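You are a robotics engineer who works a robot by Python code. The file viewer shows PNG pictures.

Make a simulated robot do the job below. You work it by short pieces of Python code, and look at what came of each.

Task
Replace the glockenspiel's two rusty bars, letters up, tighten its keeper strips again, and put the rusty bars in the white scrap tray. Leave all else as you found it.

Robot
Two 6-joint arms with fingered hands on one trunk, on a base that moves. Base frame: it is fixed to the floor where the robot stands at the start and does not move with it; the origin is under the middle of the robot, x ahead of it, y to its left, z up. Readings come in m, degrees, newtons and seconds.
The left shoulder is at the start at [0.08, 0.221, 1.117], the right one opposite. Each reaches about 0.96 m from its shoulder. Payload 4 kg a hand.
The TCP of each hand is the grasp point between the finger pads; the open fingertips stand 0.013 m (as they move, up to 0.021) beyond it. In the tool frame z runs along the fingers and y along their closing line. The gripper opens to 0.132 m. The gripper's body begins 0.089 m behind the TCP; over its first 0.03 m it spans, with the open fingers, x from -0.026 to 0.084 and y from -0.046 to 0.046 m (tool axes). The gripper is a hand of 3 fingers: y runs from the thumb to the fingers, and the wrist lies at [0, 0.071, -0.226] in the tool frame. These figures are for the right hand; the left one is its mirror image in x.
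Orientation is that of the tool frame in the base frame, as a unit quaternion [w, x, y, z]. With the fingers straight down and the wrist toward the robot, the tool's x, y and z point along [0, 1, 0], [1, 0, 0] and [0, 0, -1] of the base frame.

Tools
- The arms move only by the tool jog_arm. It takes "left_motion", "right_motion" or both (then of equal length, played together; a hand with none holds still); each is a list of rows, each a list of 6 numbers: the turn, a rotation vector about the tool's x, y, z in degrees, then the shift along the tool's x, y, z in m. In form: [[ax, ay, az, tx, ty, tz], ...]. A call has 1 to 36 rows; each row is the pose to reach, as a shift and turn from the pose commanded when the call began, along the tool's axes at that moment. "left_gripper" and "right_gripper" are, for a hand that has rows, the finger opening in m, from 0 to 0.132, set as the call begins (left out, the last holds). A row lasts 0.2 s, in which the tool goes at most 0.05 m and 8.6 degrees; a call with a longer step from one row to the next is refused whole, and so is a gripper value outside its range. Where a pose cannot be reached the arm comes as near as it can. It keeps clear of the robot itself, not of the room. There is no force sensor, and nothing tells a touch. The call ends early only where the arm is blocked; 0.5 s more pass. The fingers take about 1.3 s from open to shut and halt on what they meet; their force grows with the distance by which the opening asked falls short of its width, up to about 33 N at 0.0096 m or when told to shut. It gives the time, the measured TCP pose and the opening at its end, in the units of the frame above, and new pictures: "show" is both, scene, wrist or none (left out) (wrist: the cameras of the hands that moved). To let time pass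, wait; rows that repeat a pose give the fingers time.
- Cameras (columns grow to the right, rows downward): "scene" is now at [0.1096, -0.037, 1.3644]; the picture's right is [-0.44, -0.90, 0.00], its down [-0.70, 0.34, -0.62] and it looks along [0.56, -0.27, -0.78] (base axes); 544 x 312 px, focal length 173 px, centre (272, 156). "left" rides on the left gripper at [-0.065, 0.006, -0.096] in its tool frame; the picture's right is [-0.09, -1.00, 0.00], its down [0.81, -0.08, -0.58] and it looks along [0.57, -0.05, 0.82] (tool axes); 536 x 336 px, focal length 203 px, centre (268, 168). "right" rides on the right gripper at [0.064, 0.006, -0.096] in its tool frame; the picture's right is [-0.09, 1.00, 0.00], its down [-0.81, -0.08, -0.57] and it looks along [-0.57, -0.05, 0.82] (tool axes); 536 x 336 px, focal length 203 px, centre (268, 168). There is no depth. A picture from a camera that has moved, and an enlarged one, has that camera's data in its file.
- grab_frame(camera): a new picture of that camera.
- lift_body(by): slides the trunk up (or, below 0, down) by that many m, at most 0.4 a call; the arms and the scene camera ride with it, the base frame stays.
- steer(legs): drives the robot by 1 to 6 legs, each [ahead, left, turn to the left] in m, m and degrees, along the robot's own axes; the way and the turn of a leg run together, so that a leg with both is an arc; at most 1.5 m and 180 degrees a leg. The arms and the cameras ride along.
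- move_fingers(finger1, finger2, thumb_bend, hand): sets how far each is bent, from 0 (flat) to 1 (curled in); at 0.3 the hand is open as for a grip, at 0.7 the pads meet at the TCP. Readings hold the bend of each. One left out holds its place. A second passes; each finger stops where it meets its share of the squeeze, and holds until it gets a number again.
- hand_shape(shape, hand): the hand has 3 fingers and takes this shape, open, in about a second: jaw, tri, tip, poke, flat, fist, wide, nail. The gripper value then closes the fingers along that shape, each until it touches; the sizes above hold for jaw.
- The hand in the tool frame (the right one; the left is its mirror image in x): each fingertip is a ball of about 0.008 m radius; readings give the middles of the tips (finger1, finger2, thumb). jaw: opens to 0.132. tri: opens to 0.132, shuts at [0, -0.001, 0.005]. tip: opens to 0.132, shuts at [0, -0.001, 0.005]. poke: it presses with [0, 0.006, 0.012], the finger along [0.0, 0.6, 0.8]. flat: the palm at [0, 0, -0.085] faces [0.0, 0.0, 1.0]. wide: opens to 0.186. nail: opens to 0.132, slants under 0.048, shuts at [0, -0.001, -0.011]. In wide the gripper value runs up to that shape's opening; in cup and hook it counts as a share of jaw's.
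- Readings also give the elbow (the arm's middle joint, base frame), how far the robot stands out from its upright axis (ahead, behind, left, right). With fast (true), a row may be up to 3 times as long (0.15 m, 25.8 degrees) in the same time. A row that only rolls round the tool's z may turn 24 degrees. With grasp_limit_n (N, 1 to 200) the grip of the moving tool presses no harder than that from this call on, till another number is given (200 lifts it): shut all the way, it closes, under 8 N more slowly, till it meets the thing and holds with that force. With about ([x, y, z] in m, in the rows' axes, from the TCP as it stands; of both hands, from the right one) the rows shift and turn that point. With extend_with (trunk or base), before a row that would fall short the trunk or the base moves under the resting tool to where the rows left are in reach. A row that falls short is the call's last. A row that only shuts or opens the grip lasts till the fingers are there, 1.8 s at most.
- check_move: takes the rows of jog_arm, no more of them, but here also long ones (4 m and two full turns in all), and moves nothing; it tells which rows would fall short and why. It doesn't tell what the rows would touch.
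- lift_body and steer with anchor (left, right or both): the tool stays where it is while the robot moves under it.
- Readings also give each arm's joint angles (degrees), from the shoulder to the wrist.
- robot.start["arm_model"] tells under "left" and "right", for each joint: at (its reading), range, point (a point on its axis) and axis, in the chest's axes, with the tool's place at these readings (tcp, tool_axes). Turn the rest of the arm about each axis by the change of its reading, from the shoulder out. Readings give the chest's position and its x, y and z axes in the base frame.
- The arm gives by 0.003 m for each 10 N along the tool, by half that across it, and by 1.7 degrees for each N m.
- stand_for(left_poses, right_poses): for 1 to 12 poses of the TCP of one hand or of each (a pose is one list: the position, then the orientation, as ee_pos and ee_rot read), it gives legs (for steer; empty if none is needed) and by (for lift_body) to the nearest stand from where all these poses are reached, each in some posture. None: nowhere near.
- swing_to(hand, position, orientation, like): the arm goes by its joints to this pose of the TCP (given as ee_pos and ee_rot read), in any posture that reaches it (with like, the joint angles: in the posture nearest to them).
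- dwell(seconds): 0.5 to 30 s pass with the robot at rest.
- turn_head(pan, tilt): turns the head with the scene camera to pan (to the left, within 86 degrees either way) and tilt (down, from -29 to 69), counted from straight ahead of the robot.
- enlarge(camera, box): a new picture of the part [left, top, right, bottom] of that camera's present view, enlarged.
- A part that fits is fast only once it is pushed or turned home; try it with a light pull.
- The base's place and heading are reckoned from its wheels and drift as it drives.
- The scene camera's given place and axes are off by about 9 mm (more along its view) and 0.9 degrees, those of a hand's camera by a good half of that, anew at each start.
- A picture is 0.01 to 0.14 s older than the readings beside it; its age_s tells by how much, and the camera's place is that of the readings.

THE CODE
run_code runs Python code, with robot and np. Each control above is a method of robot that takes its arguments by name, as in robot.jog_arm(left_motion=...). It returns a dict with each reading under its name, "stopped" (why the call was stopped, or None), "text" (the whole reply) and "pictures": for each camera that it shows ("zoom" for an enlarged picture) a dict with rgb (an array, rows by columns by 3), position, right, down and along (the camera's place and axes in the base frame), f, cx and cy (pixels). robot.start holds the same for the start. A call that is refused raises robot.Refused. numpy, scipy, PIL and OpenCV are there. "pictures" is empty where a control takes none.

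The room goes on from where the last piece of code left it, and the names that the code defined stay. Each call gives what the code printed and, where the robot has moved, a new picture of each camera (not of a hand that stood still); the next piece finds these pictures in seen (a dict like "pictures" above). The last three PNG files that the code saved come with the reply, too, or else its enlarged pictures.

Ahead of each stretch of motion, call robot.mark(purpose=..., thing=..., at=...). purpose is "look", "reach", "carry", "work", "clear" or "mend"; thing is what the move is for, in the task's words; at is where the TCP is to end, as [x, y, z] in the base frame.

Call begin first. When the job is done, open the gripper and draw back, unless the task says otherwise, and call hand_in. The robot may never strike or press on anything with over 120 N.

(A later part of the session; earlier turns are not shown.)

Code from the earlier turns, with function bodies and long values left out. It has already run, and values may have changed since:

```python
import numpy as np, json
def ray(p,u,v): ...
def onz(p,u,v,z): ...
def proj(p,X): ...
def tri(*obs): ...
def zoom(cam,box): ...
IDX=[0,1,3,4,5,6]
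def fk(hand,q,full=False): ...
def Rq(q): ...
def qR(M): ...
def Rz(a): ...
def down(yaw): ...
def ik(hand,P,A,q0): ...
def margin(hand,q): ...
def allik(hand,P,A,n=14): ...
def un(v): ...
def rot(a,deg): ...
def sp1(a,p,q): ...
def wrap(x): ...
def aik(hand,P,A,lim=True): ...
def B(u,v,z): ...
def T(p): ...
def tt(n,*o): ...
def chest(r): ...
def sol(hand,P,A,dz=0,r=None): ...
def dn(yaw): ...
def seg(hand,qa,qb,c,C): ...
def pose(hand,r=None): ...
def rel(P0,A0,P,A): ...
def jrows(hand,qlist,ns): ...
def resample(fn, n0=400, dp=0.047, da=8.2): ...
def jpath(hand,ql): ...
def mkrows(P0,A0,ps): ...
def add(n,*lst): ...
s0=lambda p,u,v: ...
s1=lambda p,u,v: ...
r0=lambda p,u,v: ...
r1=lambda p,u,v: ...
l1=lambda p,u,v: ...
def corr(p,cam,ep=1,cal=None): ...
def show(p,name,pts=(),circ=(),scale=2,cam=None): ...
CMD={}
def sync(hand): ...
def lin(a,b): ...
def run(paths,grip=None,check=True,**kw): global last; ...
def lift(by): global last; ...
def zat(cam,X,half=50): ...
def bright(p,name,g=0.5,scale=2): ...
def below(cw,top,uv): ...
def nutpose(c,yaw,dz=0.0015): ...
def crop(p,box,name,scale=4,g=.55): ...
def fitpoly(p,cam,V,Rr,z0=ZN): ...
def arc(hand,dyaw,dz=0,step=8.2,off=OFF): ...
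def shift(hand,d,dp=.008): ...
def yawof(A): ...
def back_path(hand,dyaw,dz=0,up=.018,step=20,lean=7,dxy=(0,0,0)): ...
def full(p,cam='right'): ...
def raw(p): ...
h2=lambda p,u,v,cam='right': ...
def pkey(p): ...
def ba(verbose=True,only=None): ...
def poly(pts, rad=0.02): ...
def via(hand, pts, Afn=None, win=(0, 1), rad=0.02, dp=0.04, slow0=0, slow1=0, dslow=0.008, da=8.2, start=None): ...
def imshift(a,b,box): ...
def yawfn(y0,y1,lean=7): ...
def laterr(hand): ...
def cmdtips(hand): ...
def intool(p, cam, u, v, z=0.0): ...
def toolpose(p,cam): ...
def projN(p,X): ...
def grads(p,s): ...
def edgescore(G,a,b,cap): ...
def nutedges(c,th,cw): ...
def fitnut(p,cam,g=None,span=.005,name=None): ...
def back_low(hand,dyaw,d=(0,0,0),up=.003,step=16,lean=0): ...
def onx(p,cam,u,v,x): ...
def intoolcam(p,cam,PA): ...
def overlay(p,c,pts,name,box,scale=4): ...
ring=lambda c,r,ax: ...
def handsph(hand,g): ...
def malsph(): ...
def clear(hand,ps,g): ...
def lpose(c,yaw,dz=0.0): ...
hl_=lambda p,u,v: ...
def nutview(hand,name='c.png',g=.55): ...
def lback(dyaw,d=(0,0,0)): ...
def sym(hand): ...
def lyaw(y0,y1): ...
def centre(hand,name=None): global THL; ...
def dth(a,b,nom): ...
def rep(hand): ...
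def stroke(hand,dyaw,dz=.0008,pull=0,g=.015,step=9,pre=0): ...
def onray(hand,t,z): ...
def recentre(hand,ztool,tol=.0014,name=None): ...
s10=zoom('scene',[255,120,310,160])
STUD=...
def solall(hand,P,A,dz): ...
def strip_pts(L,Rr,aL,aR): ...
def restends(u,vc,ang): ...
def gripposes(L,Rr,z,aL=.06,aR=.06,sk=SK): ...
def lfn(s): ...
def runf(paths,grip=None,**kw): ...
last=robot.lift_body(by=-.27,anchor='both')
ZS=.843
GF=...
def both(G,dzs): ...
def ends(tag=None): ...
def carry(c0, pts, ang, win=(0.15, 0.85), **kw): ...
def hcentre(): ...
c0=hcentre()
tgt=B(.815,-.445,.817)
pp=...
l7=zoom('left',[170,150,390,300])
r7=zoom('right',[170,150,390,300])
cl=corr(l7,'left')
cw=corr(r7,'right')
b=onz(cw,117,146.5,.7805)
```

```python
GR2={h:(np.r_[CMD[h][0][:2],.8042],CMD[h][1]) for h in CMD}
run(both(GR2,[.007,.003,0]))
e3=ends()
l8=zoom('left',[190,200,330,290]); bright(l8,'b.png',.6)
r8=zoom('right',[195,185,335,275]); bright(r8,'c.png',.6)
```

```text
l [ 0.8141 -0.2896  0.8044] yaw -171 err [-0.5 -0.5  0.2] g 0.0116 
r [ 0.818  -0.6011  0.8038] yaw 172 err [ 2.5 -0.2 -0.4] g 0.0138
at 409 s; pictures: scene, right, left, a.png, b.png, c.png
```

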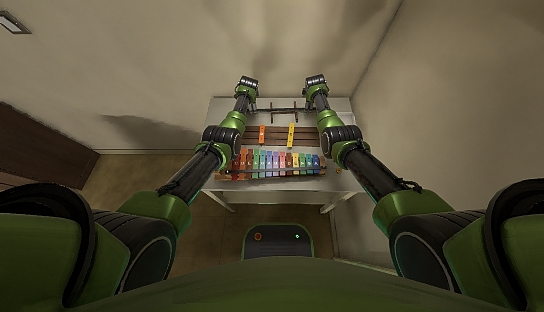

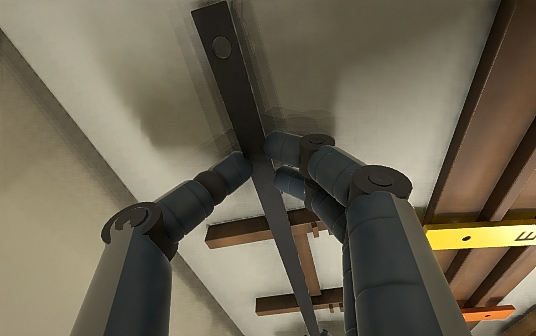

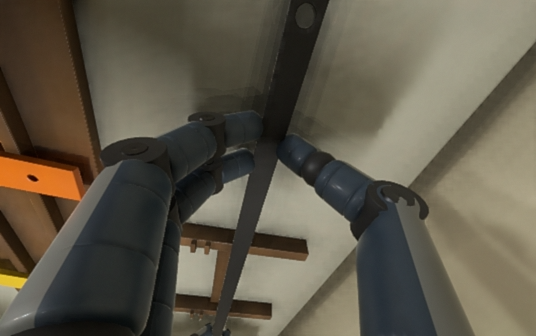

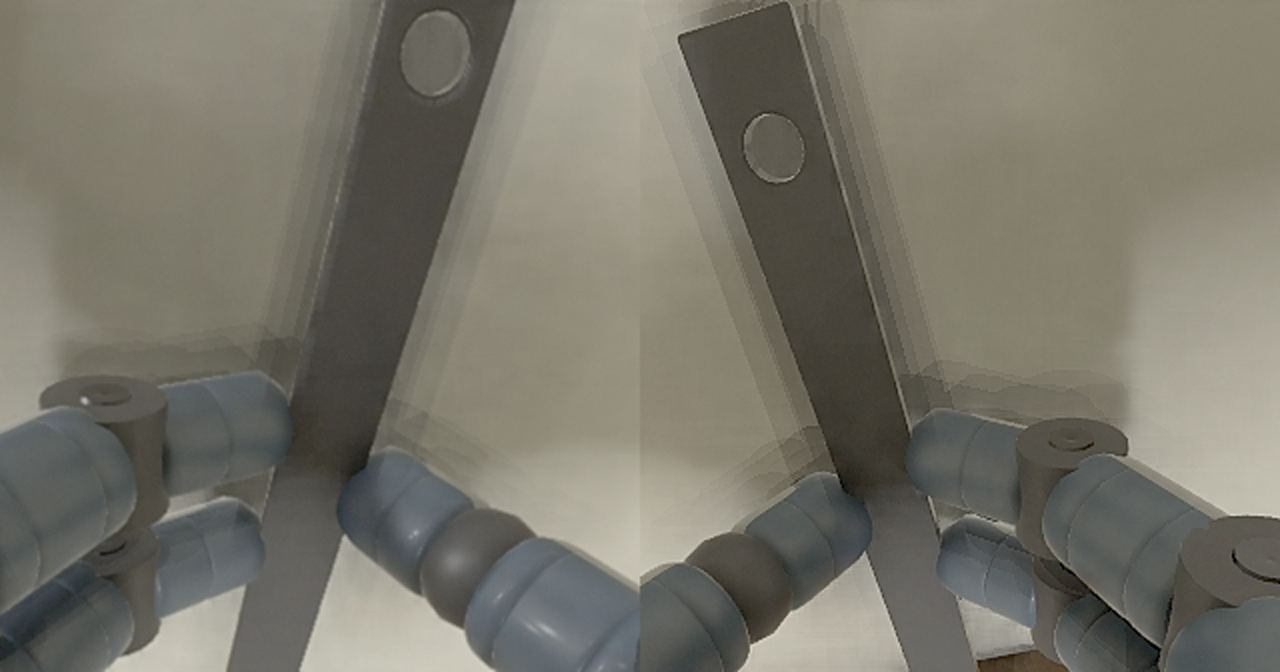

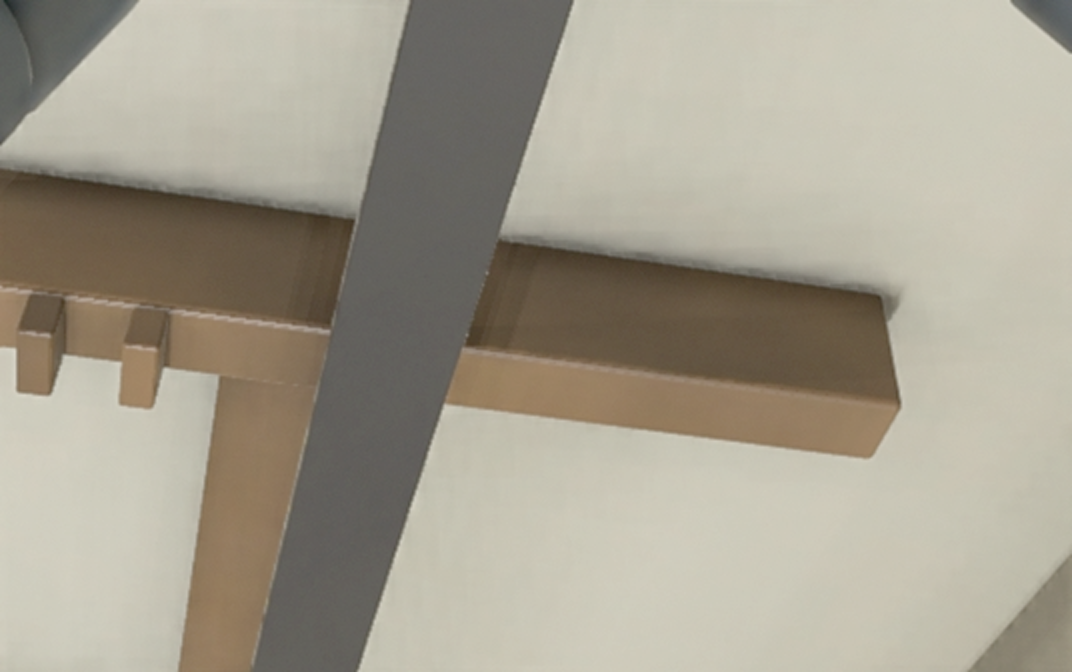

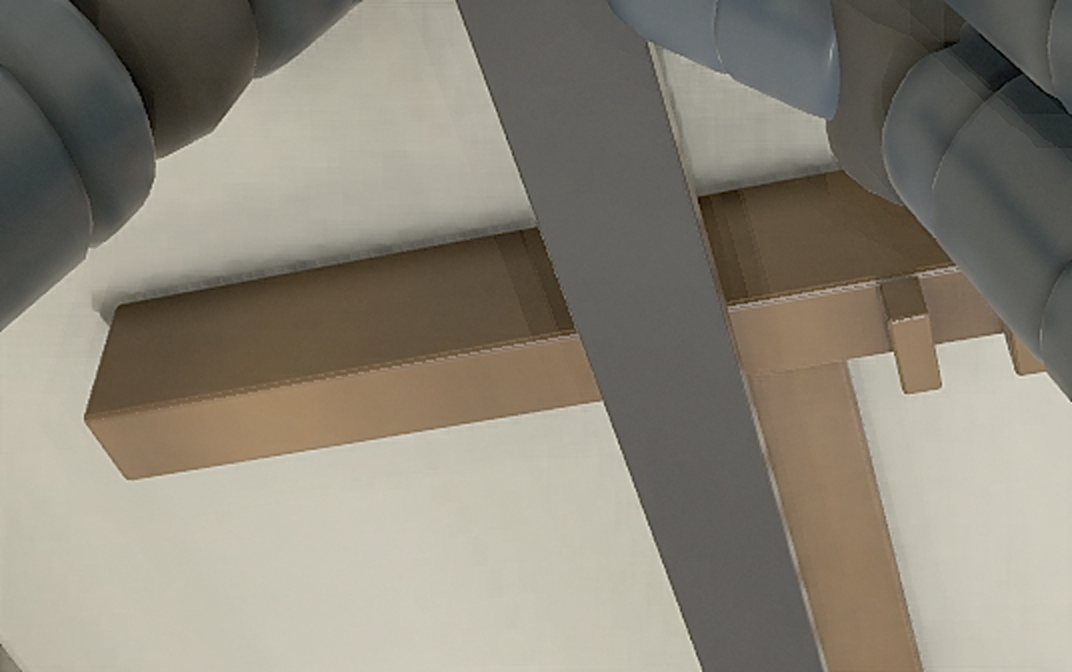

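```python
robot.mark(purpose='clear',thing='far keeper strip',at=(GR2['left'][0]+[0,0,.03]).tolist())
run(both(GR2,[0]),{'left':.028,'right':.028})
e4=ends()
GN=gripposes(STUD['NL']+[0,-.001],STUD['NR'],.872)
pp={h:via(h,[np.r_[CMD[h][0][:2],.86],np.r_[(CMD[h][0]*.8+GN[h][0]*.2)[:2],.885],np.r_[GN[h][0][:2],.89],GN[h][0]],GN[h][1],win=(.1,.8),rad=.02,dp=.045,slow0=.008,slow1=.002,dslow=.009) for h in GN}
print([len(p) for p in pp.values()],clear('left',pp['left'],.028).min())
print(robot.check_move(**{h+'_motion':mkrows(*CMD[h],pp[h]) for h in pp})['text'])
```

```text
l [ 0.8143 -0.2891  0.8039] yaw -171 err [-0.3  0.  -0.3] g 0.0277 
r [ 0.8159 -0.6008  0.8045] yaw 171 err [0.4 0.1 0.3] g 0.027 
[13, 13] 0.025210240296293606
every row is in reach
left fingertips at the last pose, as now bent (base frame): [[0.434, -0.178, 0.866], [0.443, -0.2, 0.866], [0.481, -0.173, 0.868]]
right fingertips at the last pose, as now bent (base frame): [[0.503, -0.499, 0.867], [0.502, -0.475, 0.866], [0.547, -0.484, 0.868]]
at 411 s; pictures: scene, right, left, a.png
```

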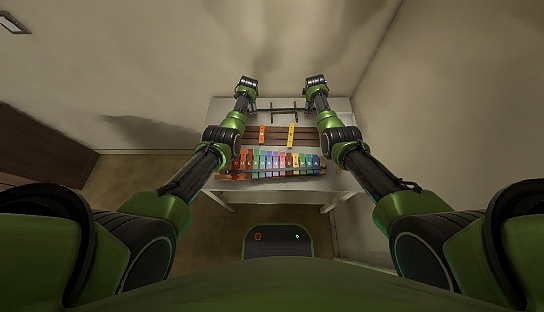

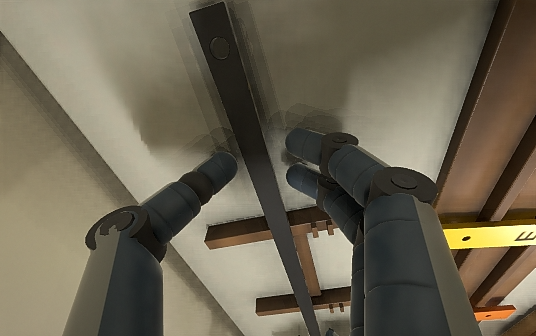

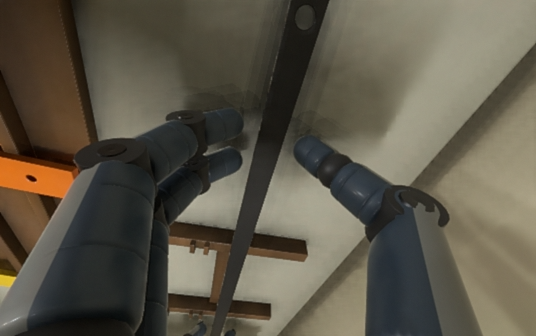

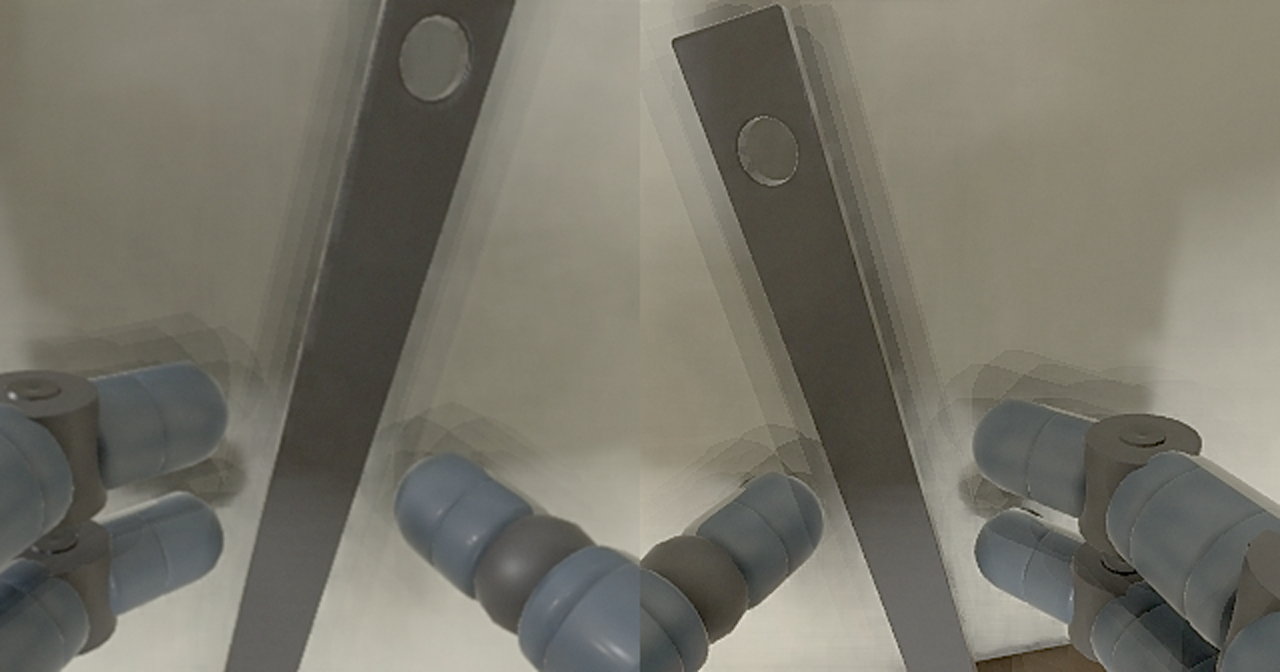

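```python
robot.mark(purpose='reach',thing='near keeper strip',at=GN['left'][0].tolist())
run(pp)
e5=ends()
r9=zoom('right',[60,60,330,230]); bright(r9,'b.png',.6)
l9=zoom('left',[250,0,520,170]); bright(l9,'c.png',.6)
```

```text
l [ 0.4218 -0.2594  0.8727] yaw -169 err [ 1.1 -0.9  0.7] g 0.0278 
r [ 0.4311 -0.5686  0.8724] yaw 174 err [-0.9  0.6  0.4] g 0.027
at 415 s; pictures: scene, right, left, a.png, b.png, c.png
```

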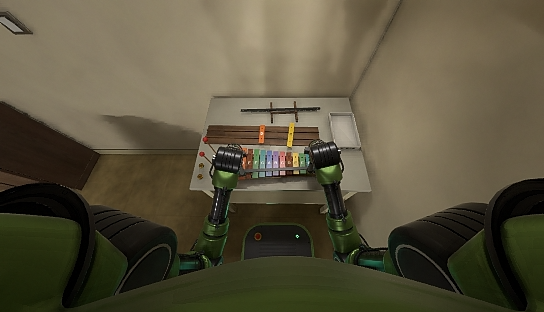

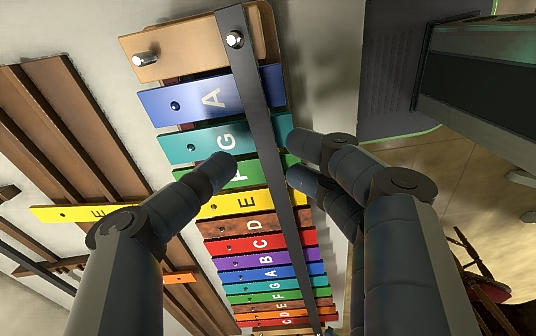

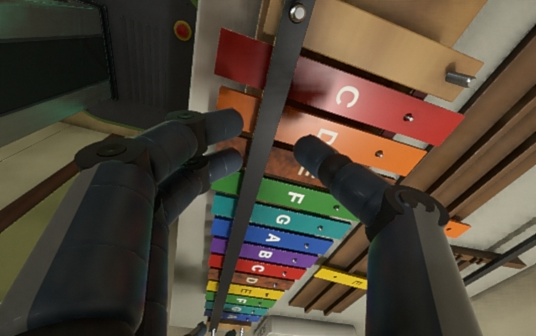

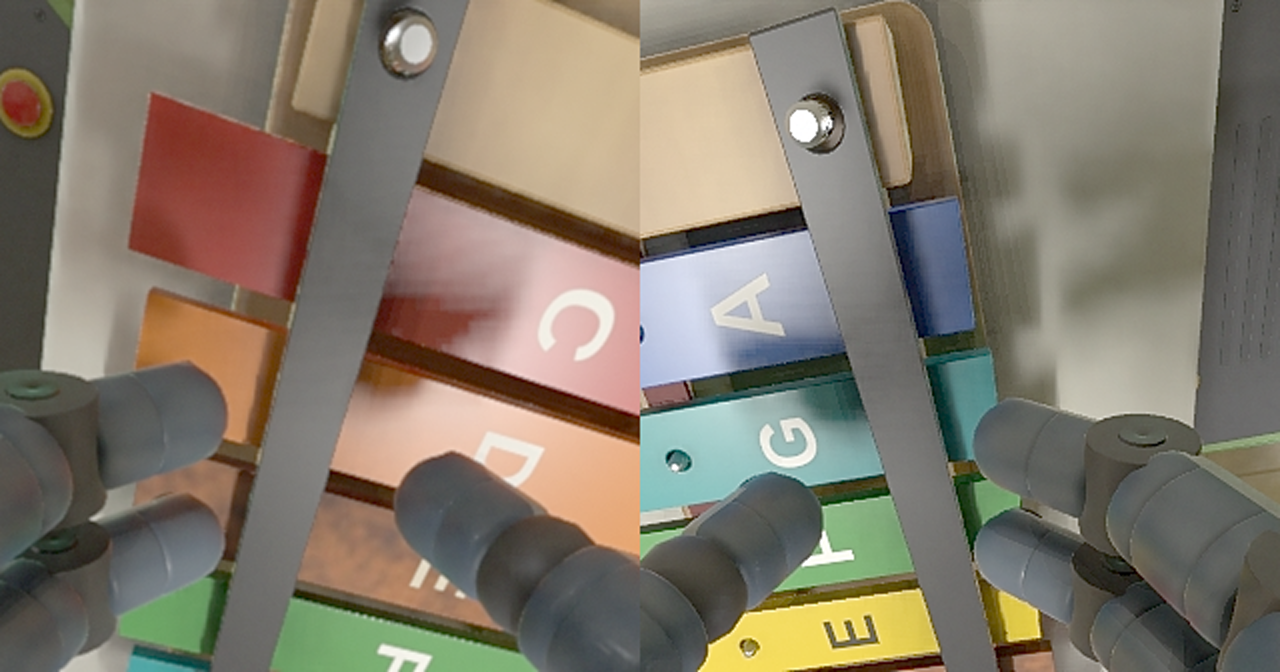

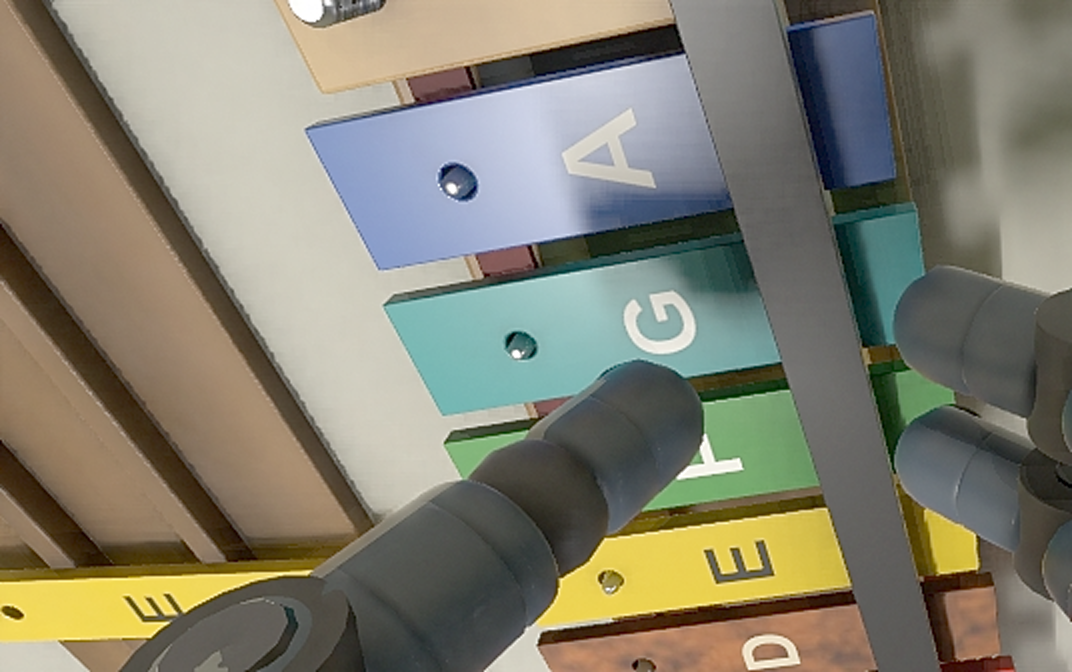

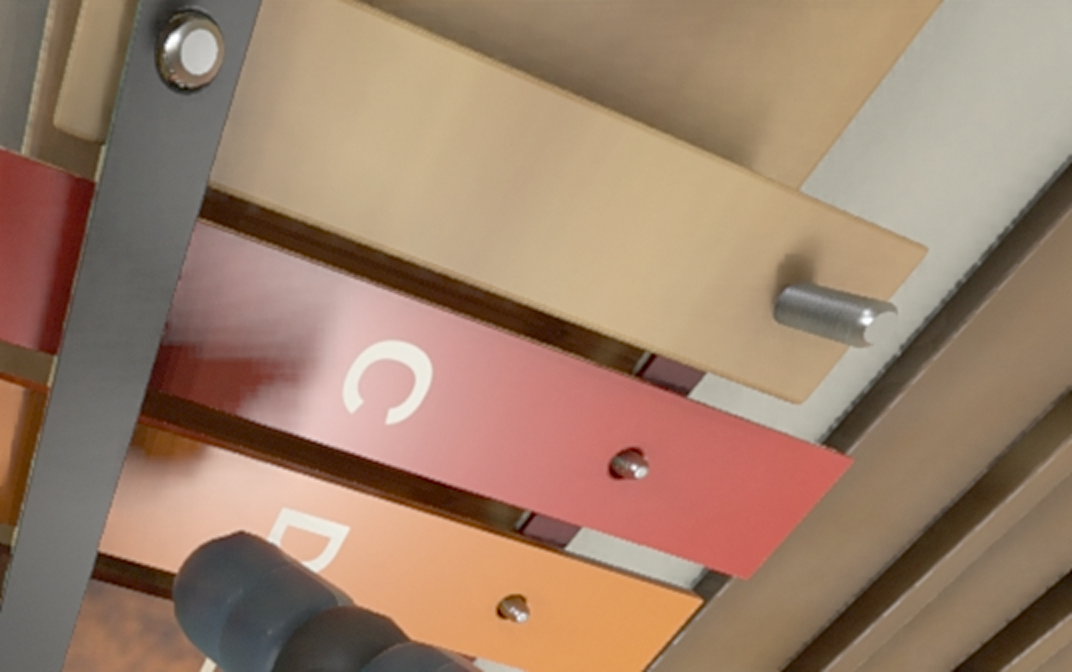

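```python
def eL(e,x,y,z): return onz(corr(e[0],'left'),x/2+110,y/2,z)
def eR(e,x,y,z): return onz(corr(e[1],'right'),(x-640)/2+110,y/2,z)
mL=(eL(e5,266,440,ZS)+eL(e5,338,440,ZS))/2; mR=(eR(e5,884,470,ZS)+eR(e5,951,470,ZS))/2
tl=toolpose(e5[0],'left')[0]; tr=toolpose(e5[1],'right')[0]
print(T(mL),T(tl),T(mR),T(tr),np.linalg.norm(eL(e5,266,440,ZS)-eL(e5,338,440,ZS)),np.linalg.norm(eR(e5,884,470,ZS)-eR(e5,951,470,ZS)))
print('stud tops',T(eL(e5,415,44,.854)),T(eR(e5,803,126,.854)))
dl=T(mL-tl)[0]; dr=T(mR-tr)[0]; print(dl,dr); assert abs(dl)<.004 and abs(dr)<.004
GN={'left':(np.r_[(CMD['left'][0]+B(dl,0,0))[:2],.8455],CMD['left'][1]),'right':(np.r_[(CMD['right'][0]+B(dr,0,0))[:2],.846],CMD['right'][1])}
run(both(GN,[.014,.005,0]))
run(both(GN,[0]),{'left':.007,'right':.007})
for h in GN: print(last[h+'_fingertips'])
e6=ends()
```

```text
[ 0.4199 -0.264   0.843 ] [ 0.4216 -0.2608  0.8723] [ 0.4321 -0.563   0.843 ] [ 0.4342 -0.5675  0.8711] 0.0140949473986292 0.01465257635066698
stud tops [ 0.4179 -0.2008  0.854 ] [ 0.4357 -0.6293  0.854 ]
-0.0016837946838650507 -0.0021165298090708765
l [ 0.4196 -0.2593  0.8458] yaw -169 err [ 0.6 -0.9  0.3] g 0.0283 
r [ 0.4314 -0.5686  0.847 ] yaw 174 err [1.5 0.7 1. ] g 0.0269 
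l [ 0.42   -0.2598  0.8451] yaw -170 err [ 1.  -1.3 -0.4] g 0.0191 
r [ 0.4315 -0.5685  0.8472] yaw 174 err [1.6 0.8 1.2] g 0.0158 
[[-0.0122, 0.0111, 0.0029], [0.012, 0.0143, 0.0027], [0.0002, -0.0122, 0.0017]]
[[0.0118, 0.0103, 0.0031], [-0.0129, 0.0142, 0.0039], [0.0005, -0.0125, 0.0022]]
at 418 s; pictures: scene, right, left, a.png
```

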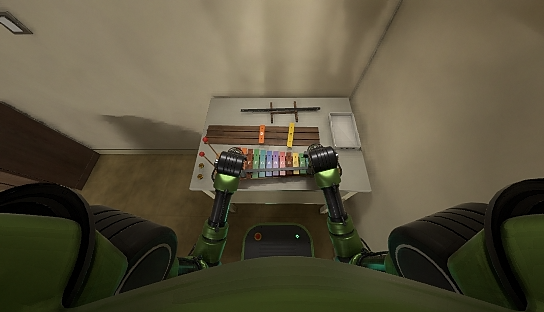

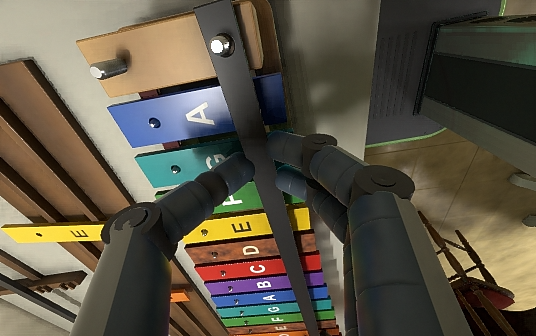

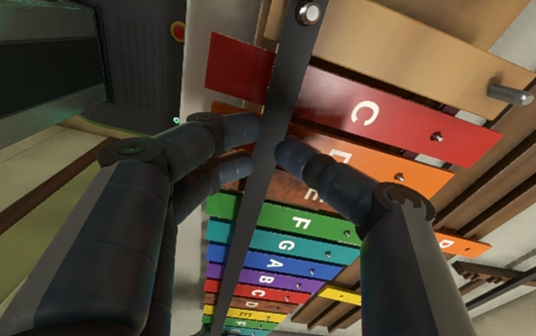

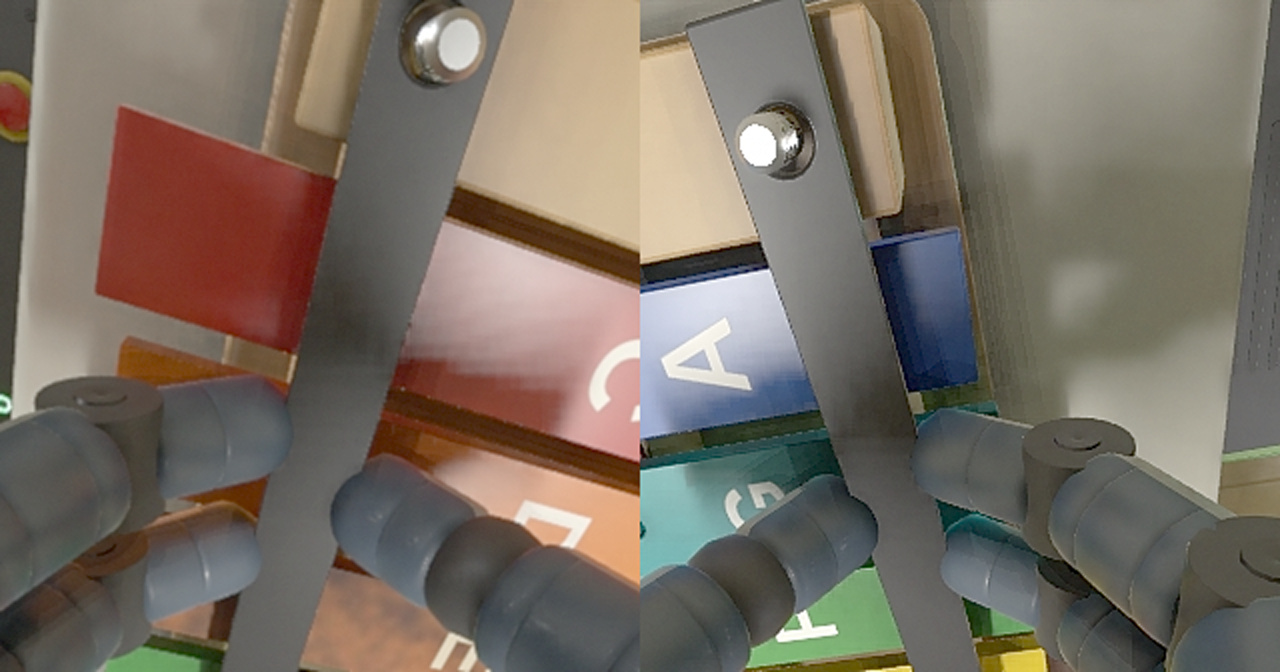

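```python
robot.mark(purpose='carry',thing='near keeper strip',at=B(.7645,-.289,.805).tolist())
run(both(GN,[.002,.005,.008]))
for h in GN: print(last[h+'_fingertips'])
e7=ends()
```

```text
l [ 0.4206 -0.2585  0.8526] yaw -170 err [ 1.6 -0.  -0.9] g 0.0191 
r [ 0.4313 -0.57    0.8538] yaw 174 err [ 1.4 -0.7 -0.2] g 0.0145 
[[-0.0122, 0.0111, 0.0029], [0.0121, 0.014, 0.0042], [0.0002, -0.0122, 0.0017]]
[[0.0118, 0.0103, 0.0031], [-0.0122, 0.0133, 0.0056], [-0.0008, -0.0131, 0.0019]]
at 419 s; pictures: scene, right, left, a.png
```

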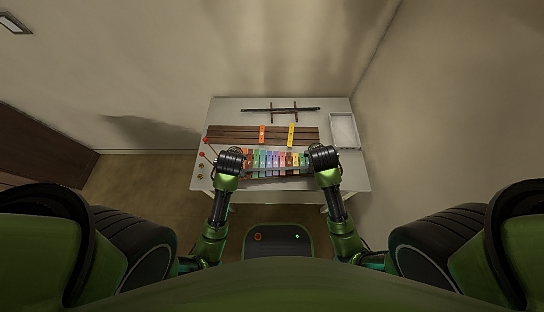

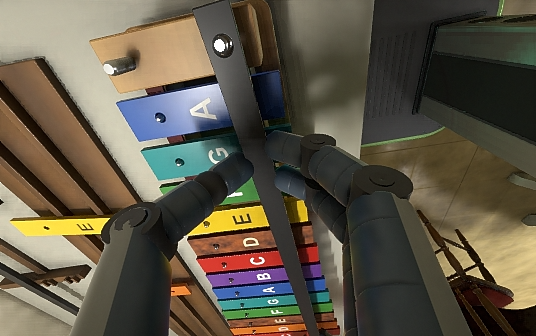

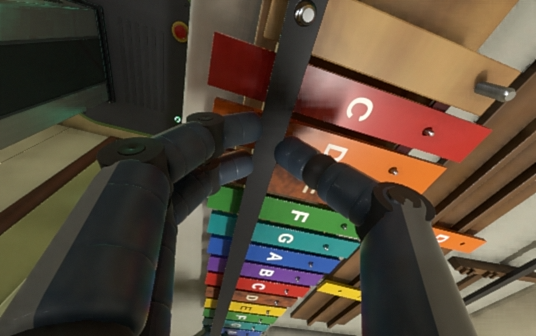

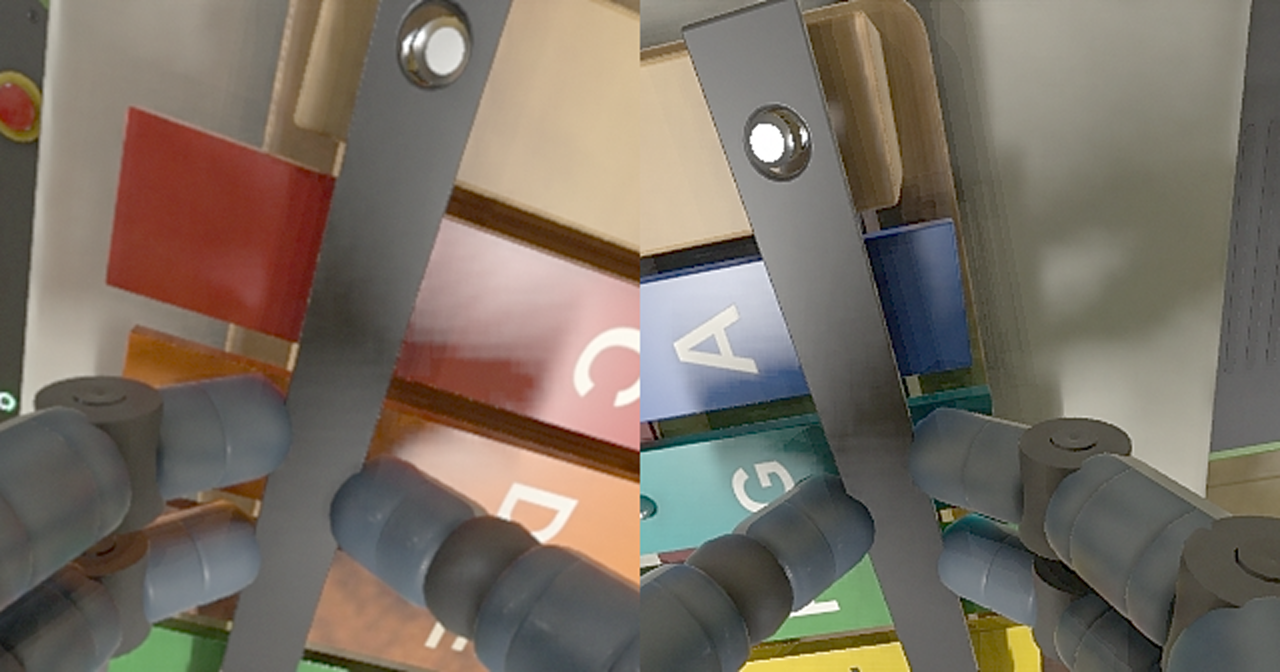

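```python
c0=hcentre(); print(T(c0))
tgt=B(.7637,-.445,.816)
pp=carry(c0,[np.r_[c0[:2],.887],B(.56,-.42,.887),B(.735,-.445,.87),B(.7637,-.445,.845),tgt],-1.6,rad=.02,dp=.035,slow0=.012,slow1=.004,dslow=.006)
print(len(pp['left']),clear('left',pp['left'],.014).min())
run(pp)
l8=zoom('left',[170,180,330,290]); bright(l8,'b.png',.6)
r8=zoom('right',[200,170,350,280]); bright(r8,'c.png',.6)
```

```text
[ 0.4244 -0.4139  0.8538]
16 0.025849041605510364
l [ 0.7631 -0.2891  0.8152] yaw -171 err [ 0.5  0.4 -0.5] g 0.0182 
r [ 0.7676 -0.6012  0.8176] yaw 172 err [ 2.8 -0.7  1.4] g 0.0137
at 423 s; pictures: scene, right, left, b.png, c.png
```

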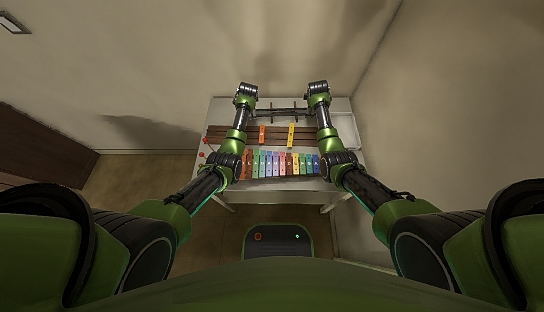

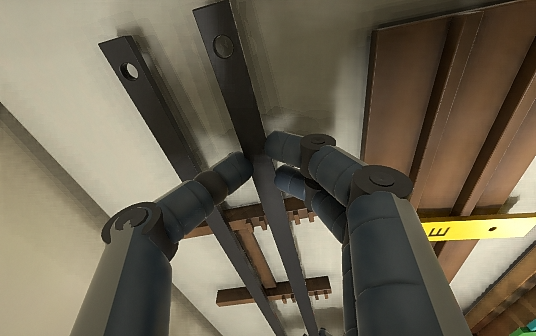

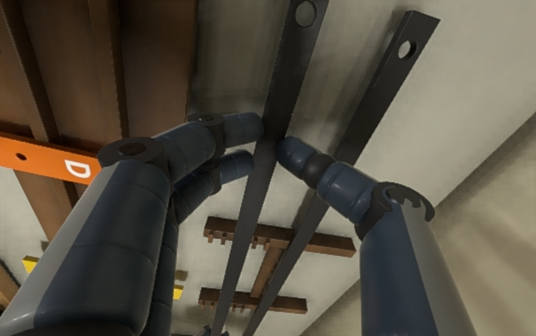

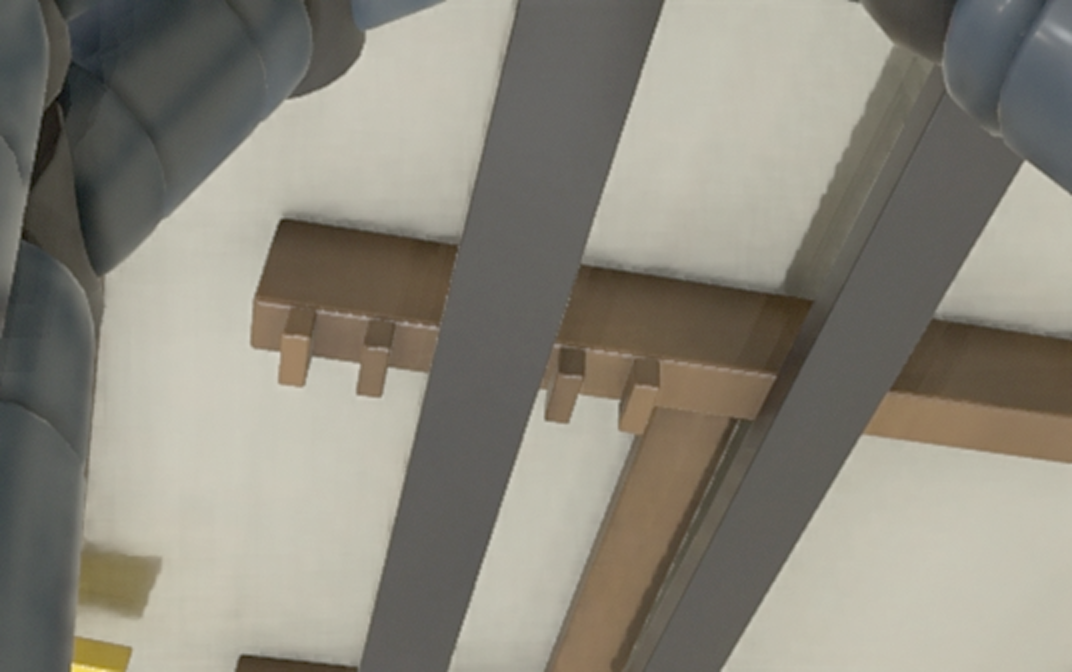

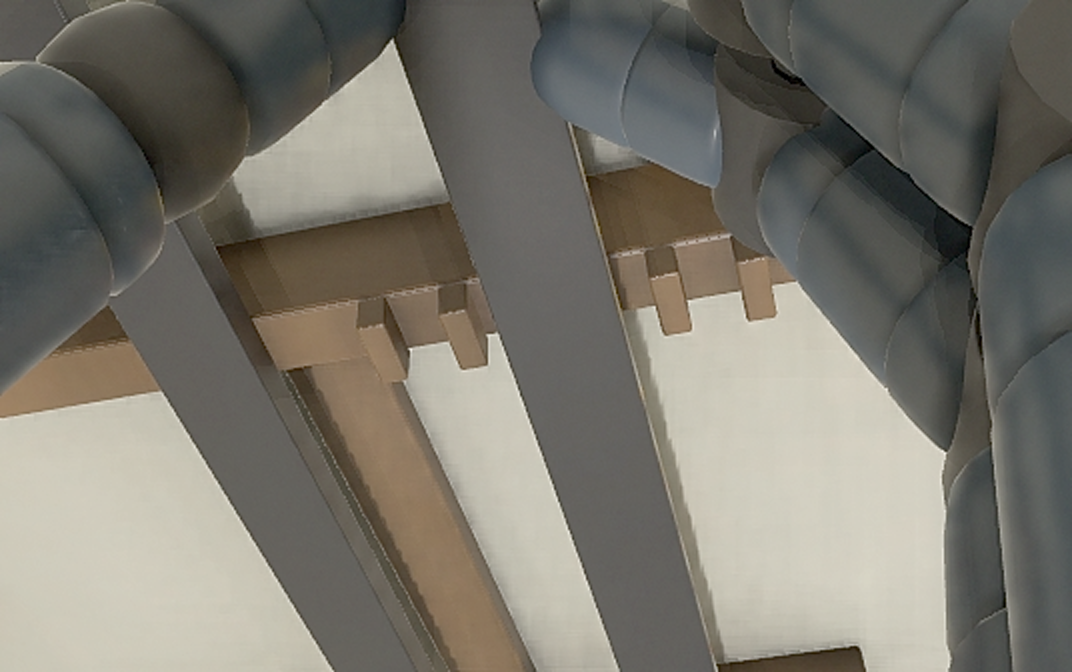

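```python
GR1={'left':(np.r_[(CMD['left'][0]+B(-.001,0,0))[:2],.8037],CMD['left'][1]),'right':(np.r_[(CMD['right'][0]+B(-.001,0,0))[:2],.8037],CMD['right'][1])}
run(both(GR1,[.007,.003,0]))
robot.mark(purpose='clear',thing='near keeper strip',at=(GR1['left'][0]+[0,0,.05]).tolist())
run(both(GR1,[0]),{'left':.026,'right':.026})
e8=ends()
def armsph(hand,P,A,dz=0):
    qs=solall(hand,P,A,dz); c,C=chest(last); c=c+[0,0,dz]
    q=qs[0]; p,a,pts=fk(hand,q,True); S0,E,W=[c+C@pts[i] for i in(1,3,5)]
    Cs=[S0+(E-S0)*t for t in np.linspace(0,1,8)]+[E+(W-E)*t for t in np.linspace(0,1,12)]
    rs=[.065]*7+[.075]+[.075,.07,.065,.06,.055,.05,.05,.055,.065,.065,.065,.065]
    return np.array(Cs),np.array(rs),q
def armclear(hand,ps,dz=0):
    M,mr=malsph(); out=[]
    for P,A in ps:
        Cs,rs,q=armsph(hand,P,A,dz); out.append((np.linalg.norm(Cs[:,None]-M[None],axis=2)-rs[:,None]-mr[None]).min())
    return np.array(out)
print(armclear('left',[GR1['left'],GR2['left'],GN['left'],GF['left']]))
ALP=rot(B(0,1,0),-28)@dn(-142); PLP=B(.42,-.04,1.09)
psl=via('left',[np.r_[CMD['left'][0][:2],.87],B(.66,-.29,.97),B(.50,-.22,1.08),PLP],ALP,win=(.15,1),rad=.06,dp=.045,slow0=.008,dslow=.009)
print(len(psl),(armclear('left',psl)*1000).round(),(clear('left',psl,.026)*1000).round())
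print([armsph('left',*p)[2][IDX].round().tolist() for p in psl[::3]+psl[-1:]])
print(robot.check_move(left_motion=mkrows(*CMD['left'],psl))['text'])
```

```text
l [ 0.7624 -0.2888  0.8051] yaw -171 err [0.8 0.7 1.4] g 0.0178 
r [ 0.7662 -0.6012  0.8045] yaw 172 err [ 2.4 -0.7  0.8] g 0.0131 
l [ 0.7603 -0.2891  0.8045] yaw -171 err [-1.2  0.4  0.8] g 0.0265 
r [ 0.7641 -0.6019  0.8038] yaw 172 err [ 0.3 -1.4  0.1] g 0.0273 
[0.0464 0.0747 0.0982 0.061 ]
15 [ 47.  47.  49.  53.  61.  71.  80.  90. 102. 113. 122. 131. 145. 161. 177.] [185. 188. 196. 192. 169. 143. 123. 113. 100.  87.  78.  62.  56.  69.  94.]
[[-10.0, 37.0, 60.0, -14.0, -59.0, -158.0], [-10.0, 33.0, 80.0, -13.0, -75.0, -161.0], [-12.0, 22.0, 114.0, -19.0, -91.0, -157.0], [-10.0, 15.0, 141.0, -23.0, -104.0, -158.0], [12.0, 8.0, 157.0, -10.0, -105.0, -162.0], [36.0, 4.0, 159.0, 9.0, -100.0, -164.0]]
left hand would fall short: row 11, 12, 13, 14, 15 (row 11: joint 3 at its end (1 is at the shoulder); short by 0.011 m and 1.0 degrees; the last pose is in reach with the trunk moved by 0.15 m; with extend_with the robot looks for a place from which the rows are in reach)
left fingertips at the last pose, as now bent (base frame): [[0.403, 0.027, 1.074], [0.419, 0.011, 1.081], [0.435, 0.05, 1.094]]
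at 425 s; pictures: scene, right, left, a.png
```

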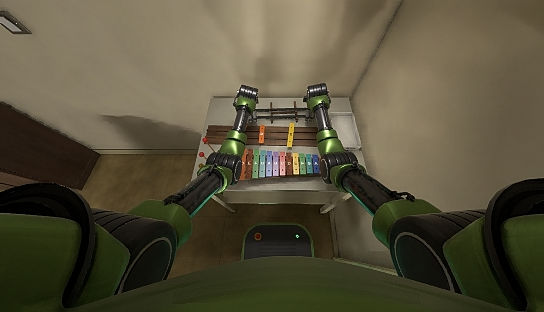

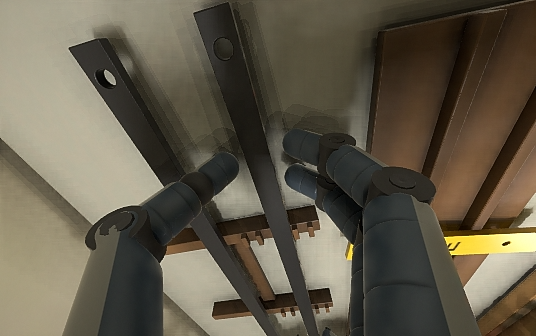

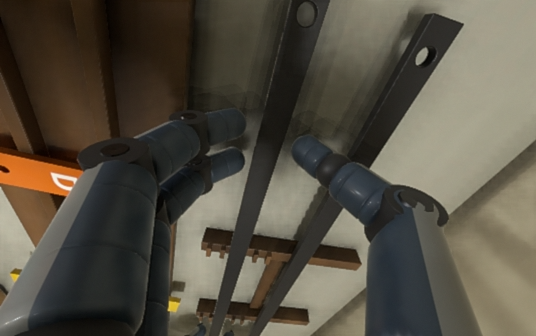

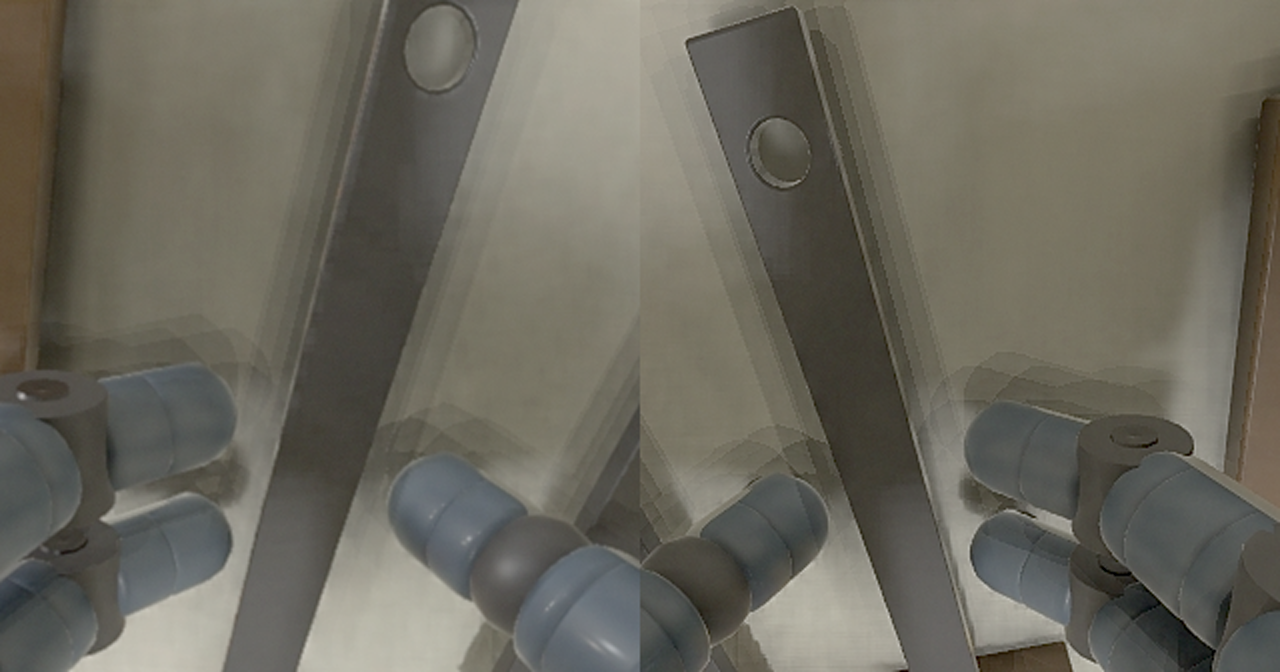

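```python
ALP=rot(B(0,1,0),-20)@dn(-150); PLP=B(.56,-.03,1.08)
psl=via('left',[np.r_[CMD['left'][0][:2],.87],B(.69,-.29,.97),B(.60,-.22,1.075),PLP],ALP,win=(.15,1),rad=.06,dp=.045,slow0=.008,dslow=.009)
print(len(psl),(armclear('left',psl)*1000).round(),(clear('left',psl,.026)*1000).round())
AB=dn(178.7); BD=B(.4614,-.4755,.8335)
psr=via('right',[np.r_[CMD['right'][0][:2],.87],B(.70,-.58,.90),B(.48,-.48,.90),BD+[0,0,.05]],AB,win=(.15,.9),rad=.04,dp=.04,slow0=.008,dslow=.009)
print(len(psr)); assert armclear('left',psl).min()>.035
robot.mark(purpose='reach',thing='rusty bar D',at=BD.tolist())
n0=3
run({'left':psl[:n0],'right':psr[:n0]})
run({'left':psl[n0:],'right':psr[n0:]},{'right':.132})
print(last['right_fingertips'])
r10=zoom('right',[130,60,410,235]); bright(r10,'a.png',.6)
s11=zoom('scene',[315,105,375,160]); bright(s11,'b.png',.8)
```

```text
14 [47. 47. 48. 51. 58. 62. 65. 65. 64. 59. 55. 56. 62. 72.] [185. 188. 195. 198. 187. 168. 154. 140. 119.  98.  80.  76.  86. 104.]
12
l [ 0.7586 -0.2876  0.8579] yaw -171 err [-0.9  1.9  0.1] g 0.0269 
r [ 0.7616 -0.5981  0.8579] yaw 172 err [1.2 1.2 0.7] g 0.0276 
l [ 0.5597 -0.0296  1.0823] yaw -149 err [-0.3  0.4  2.3] g 0.0269 
r [ 0.4604 -0.4738  0.8834] yaw 178 err [-1.   1.7 -0.1] g 0.1316 
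[[0.0121, 0.0746, 0.0067], [-0.0126, 0.0743, 0.0051], [0.0, -0.0754, 0.0043]]
at 431 s; pictures: scene, right, left, a.png, b.png
```

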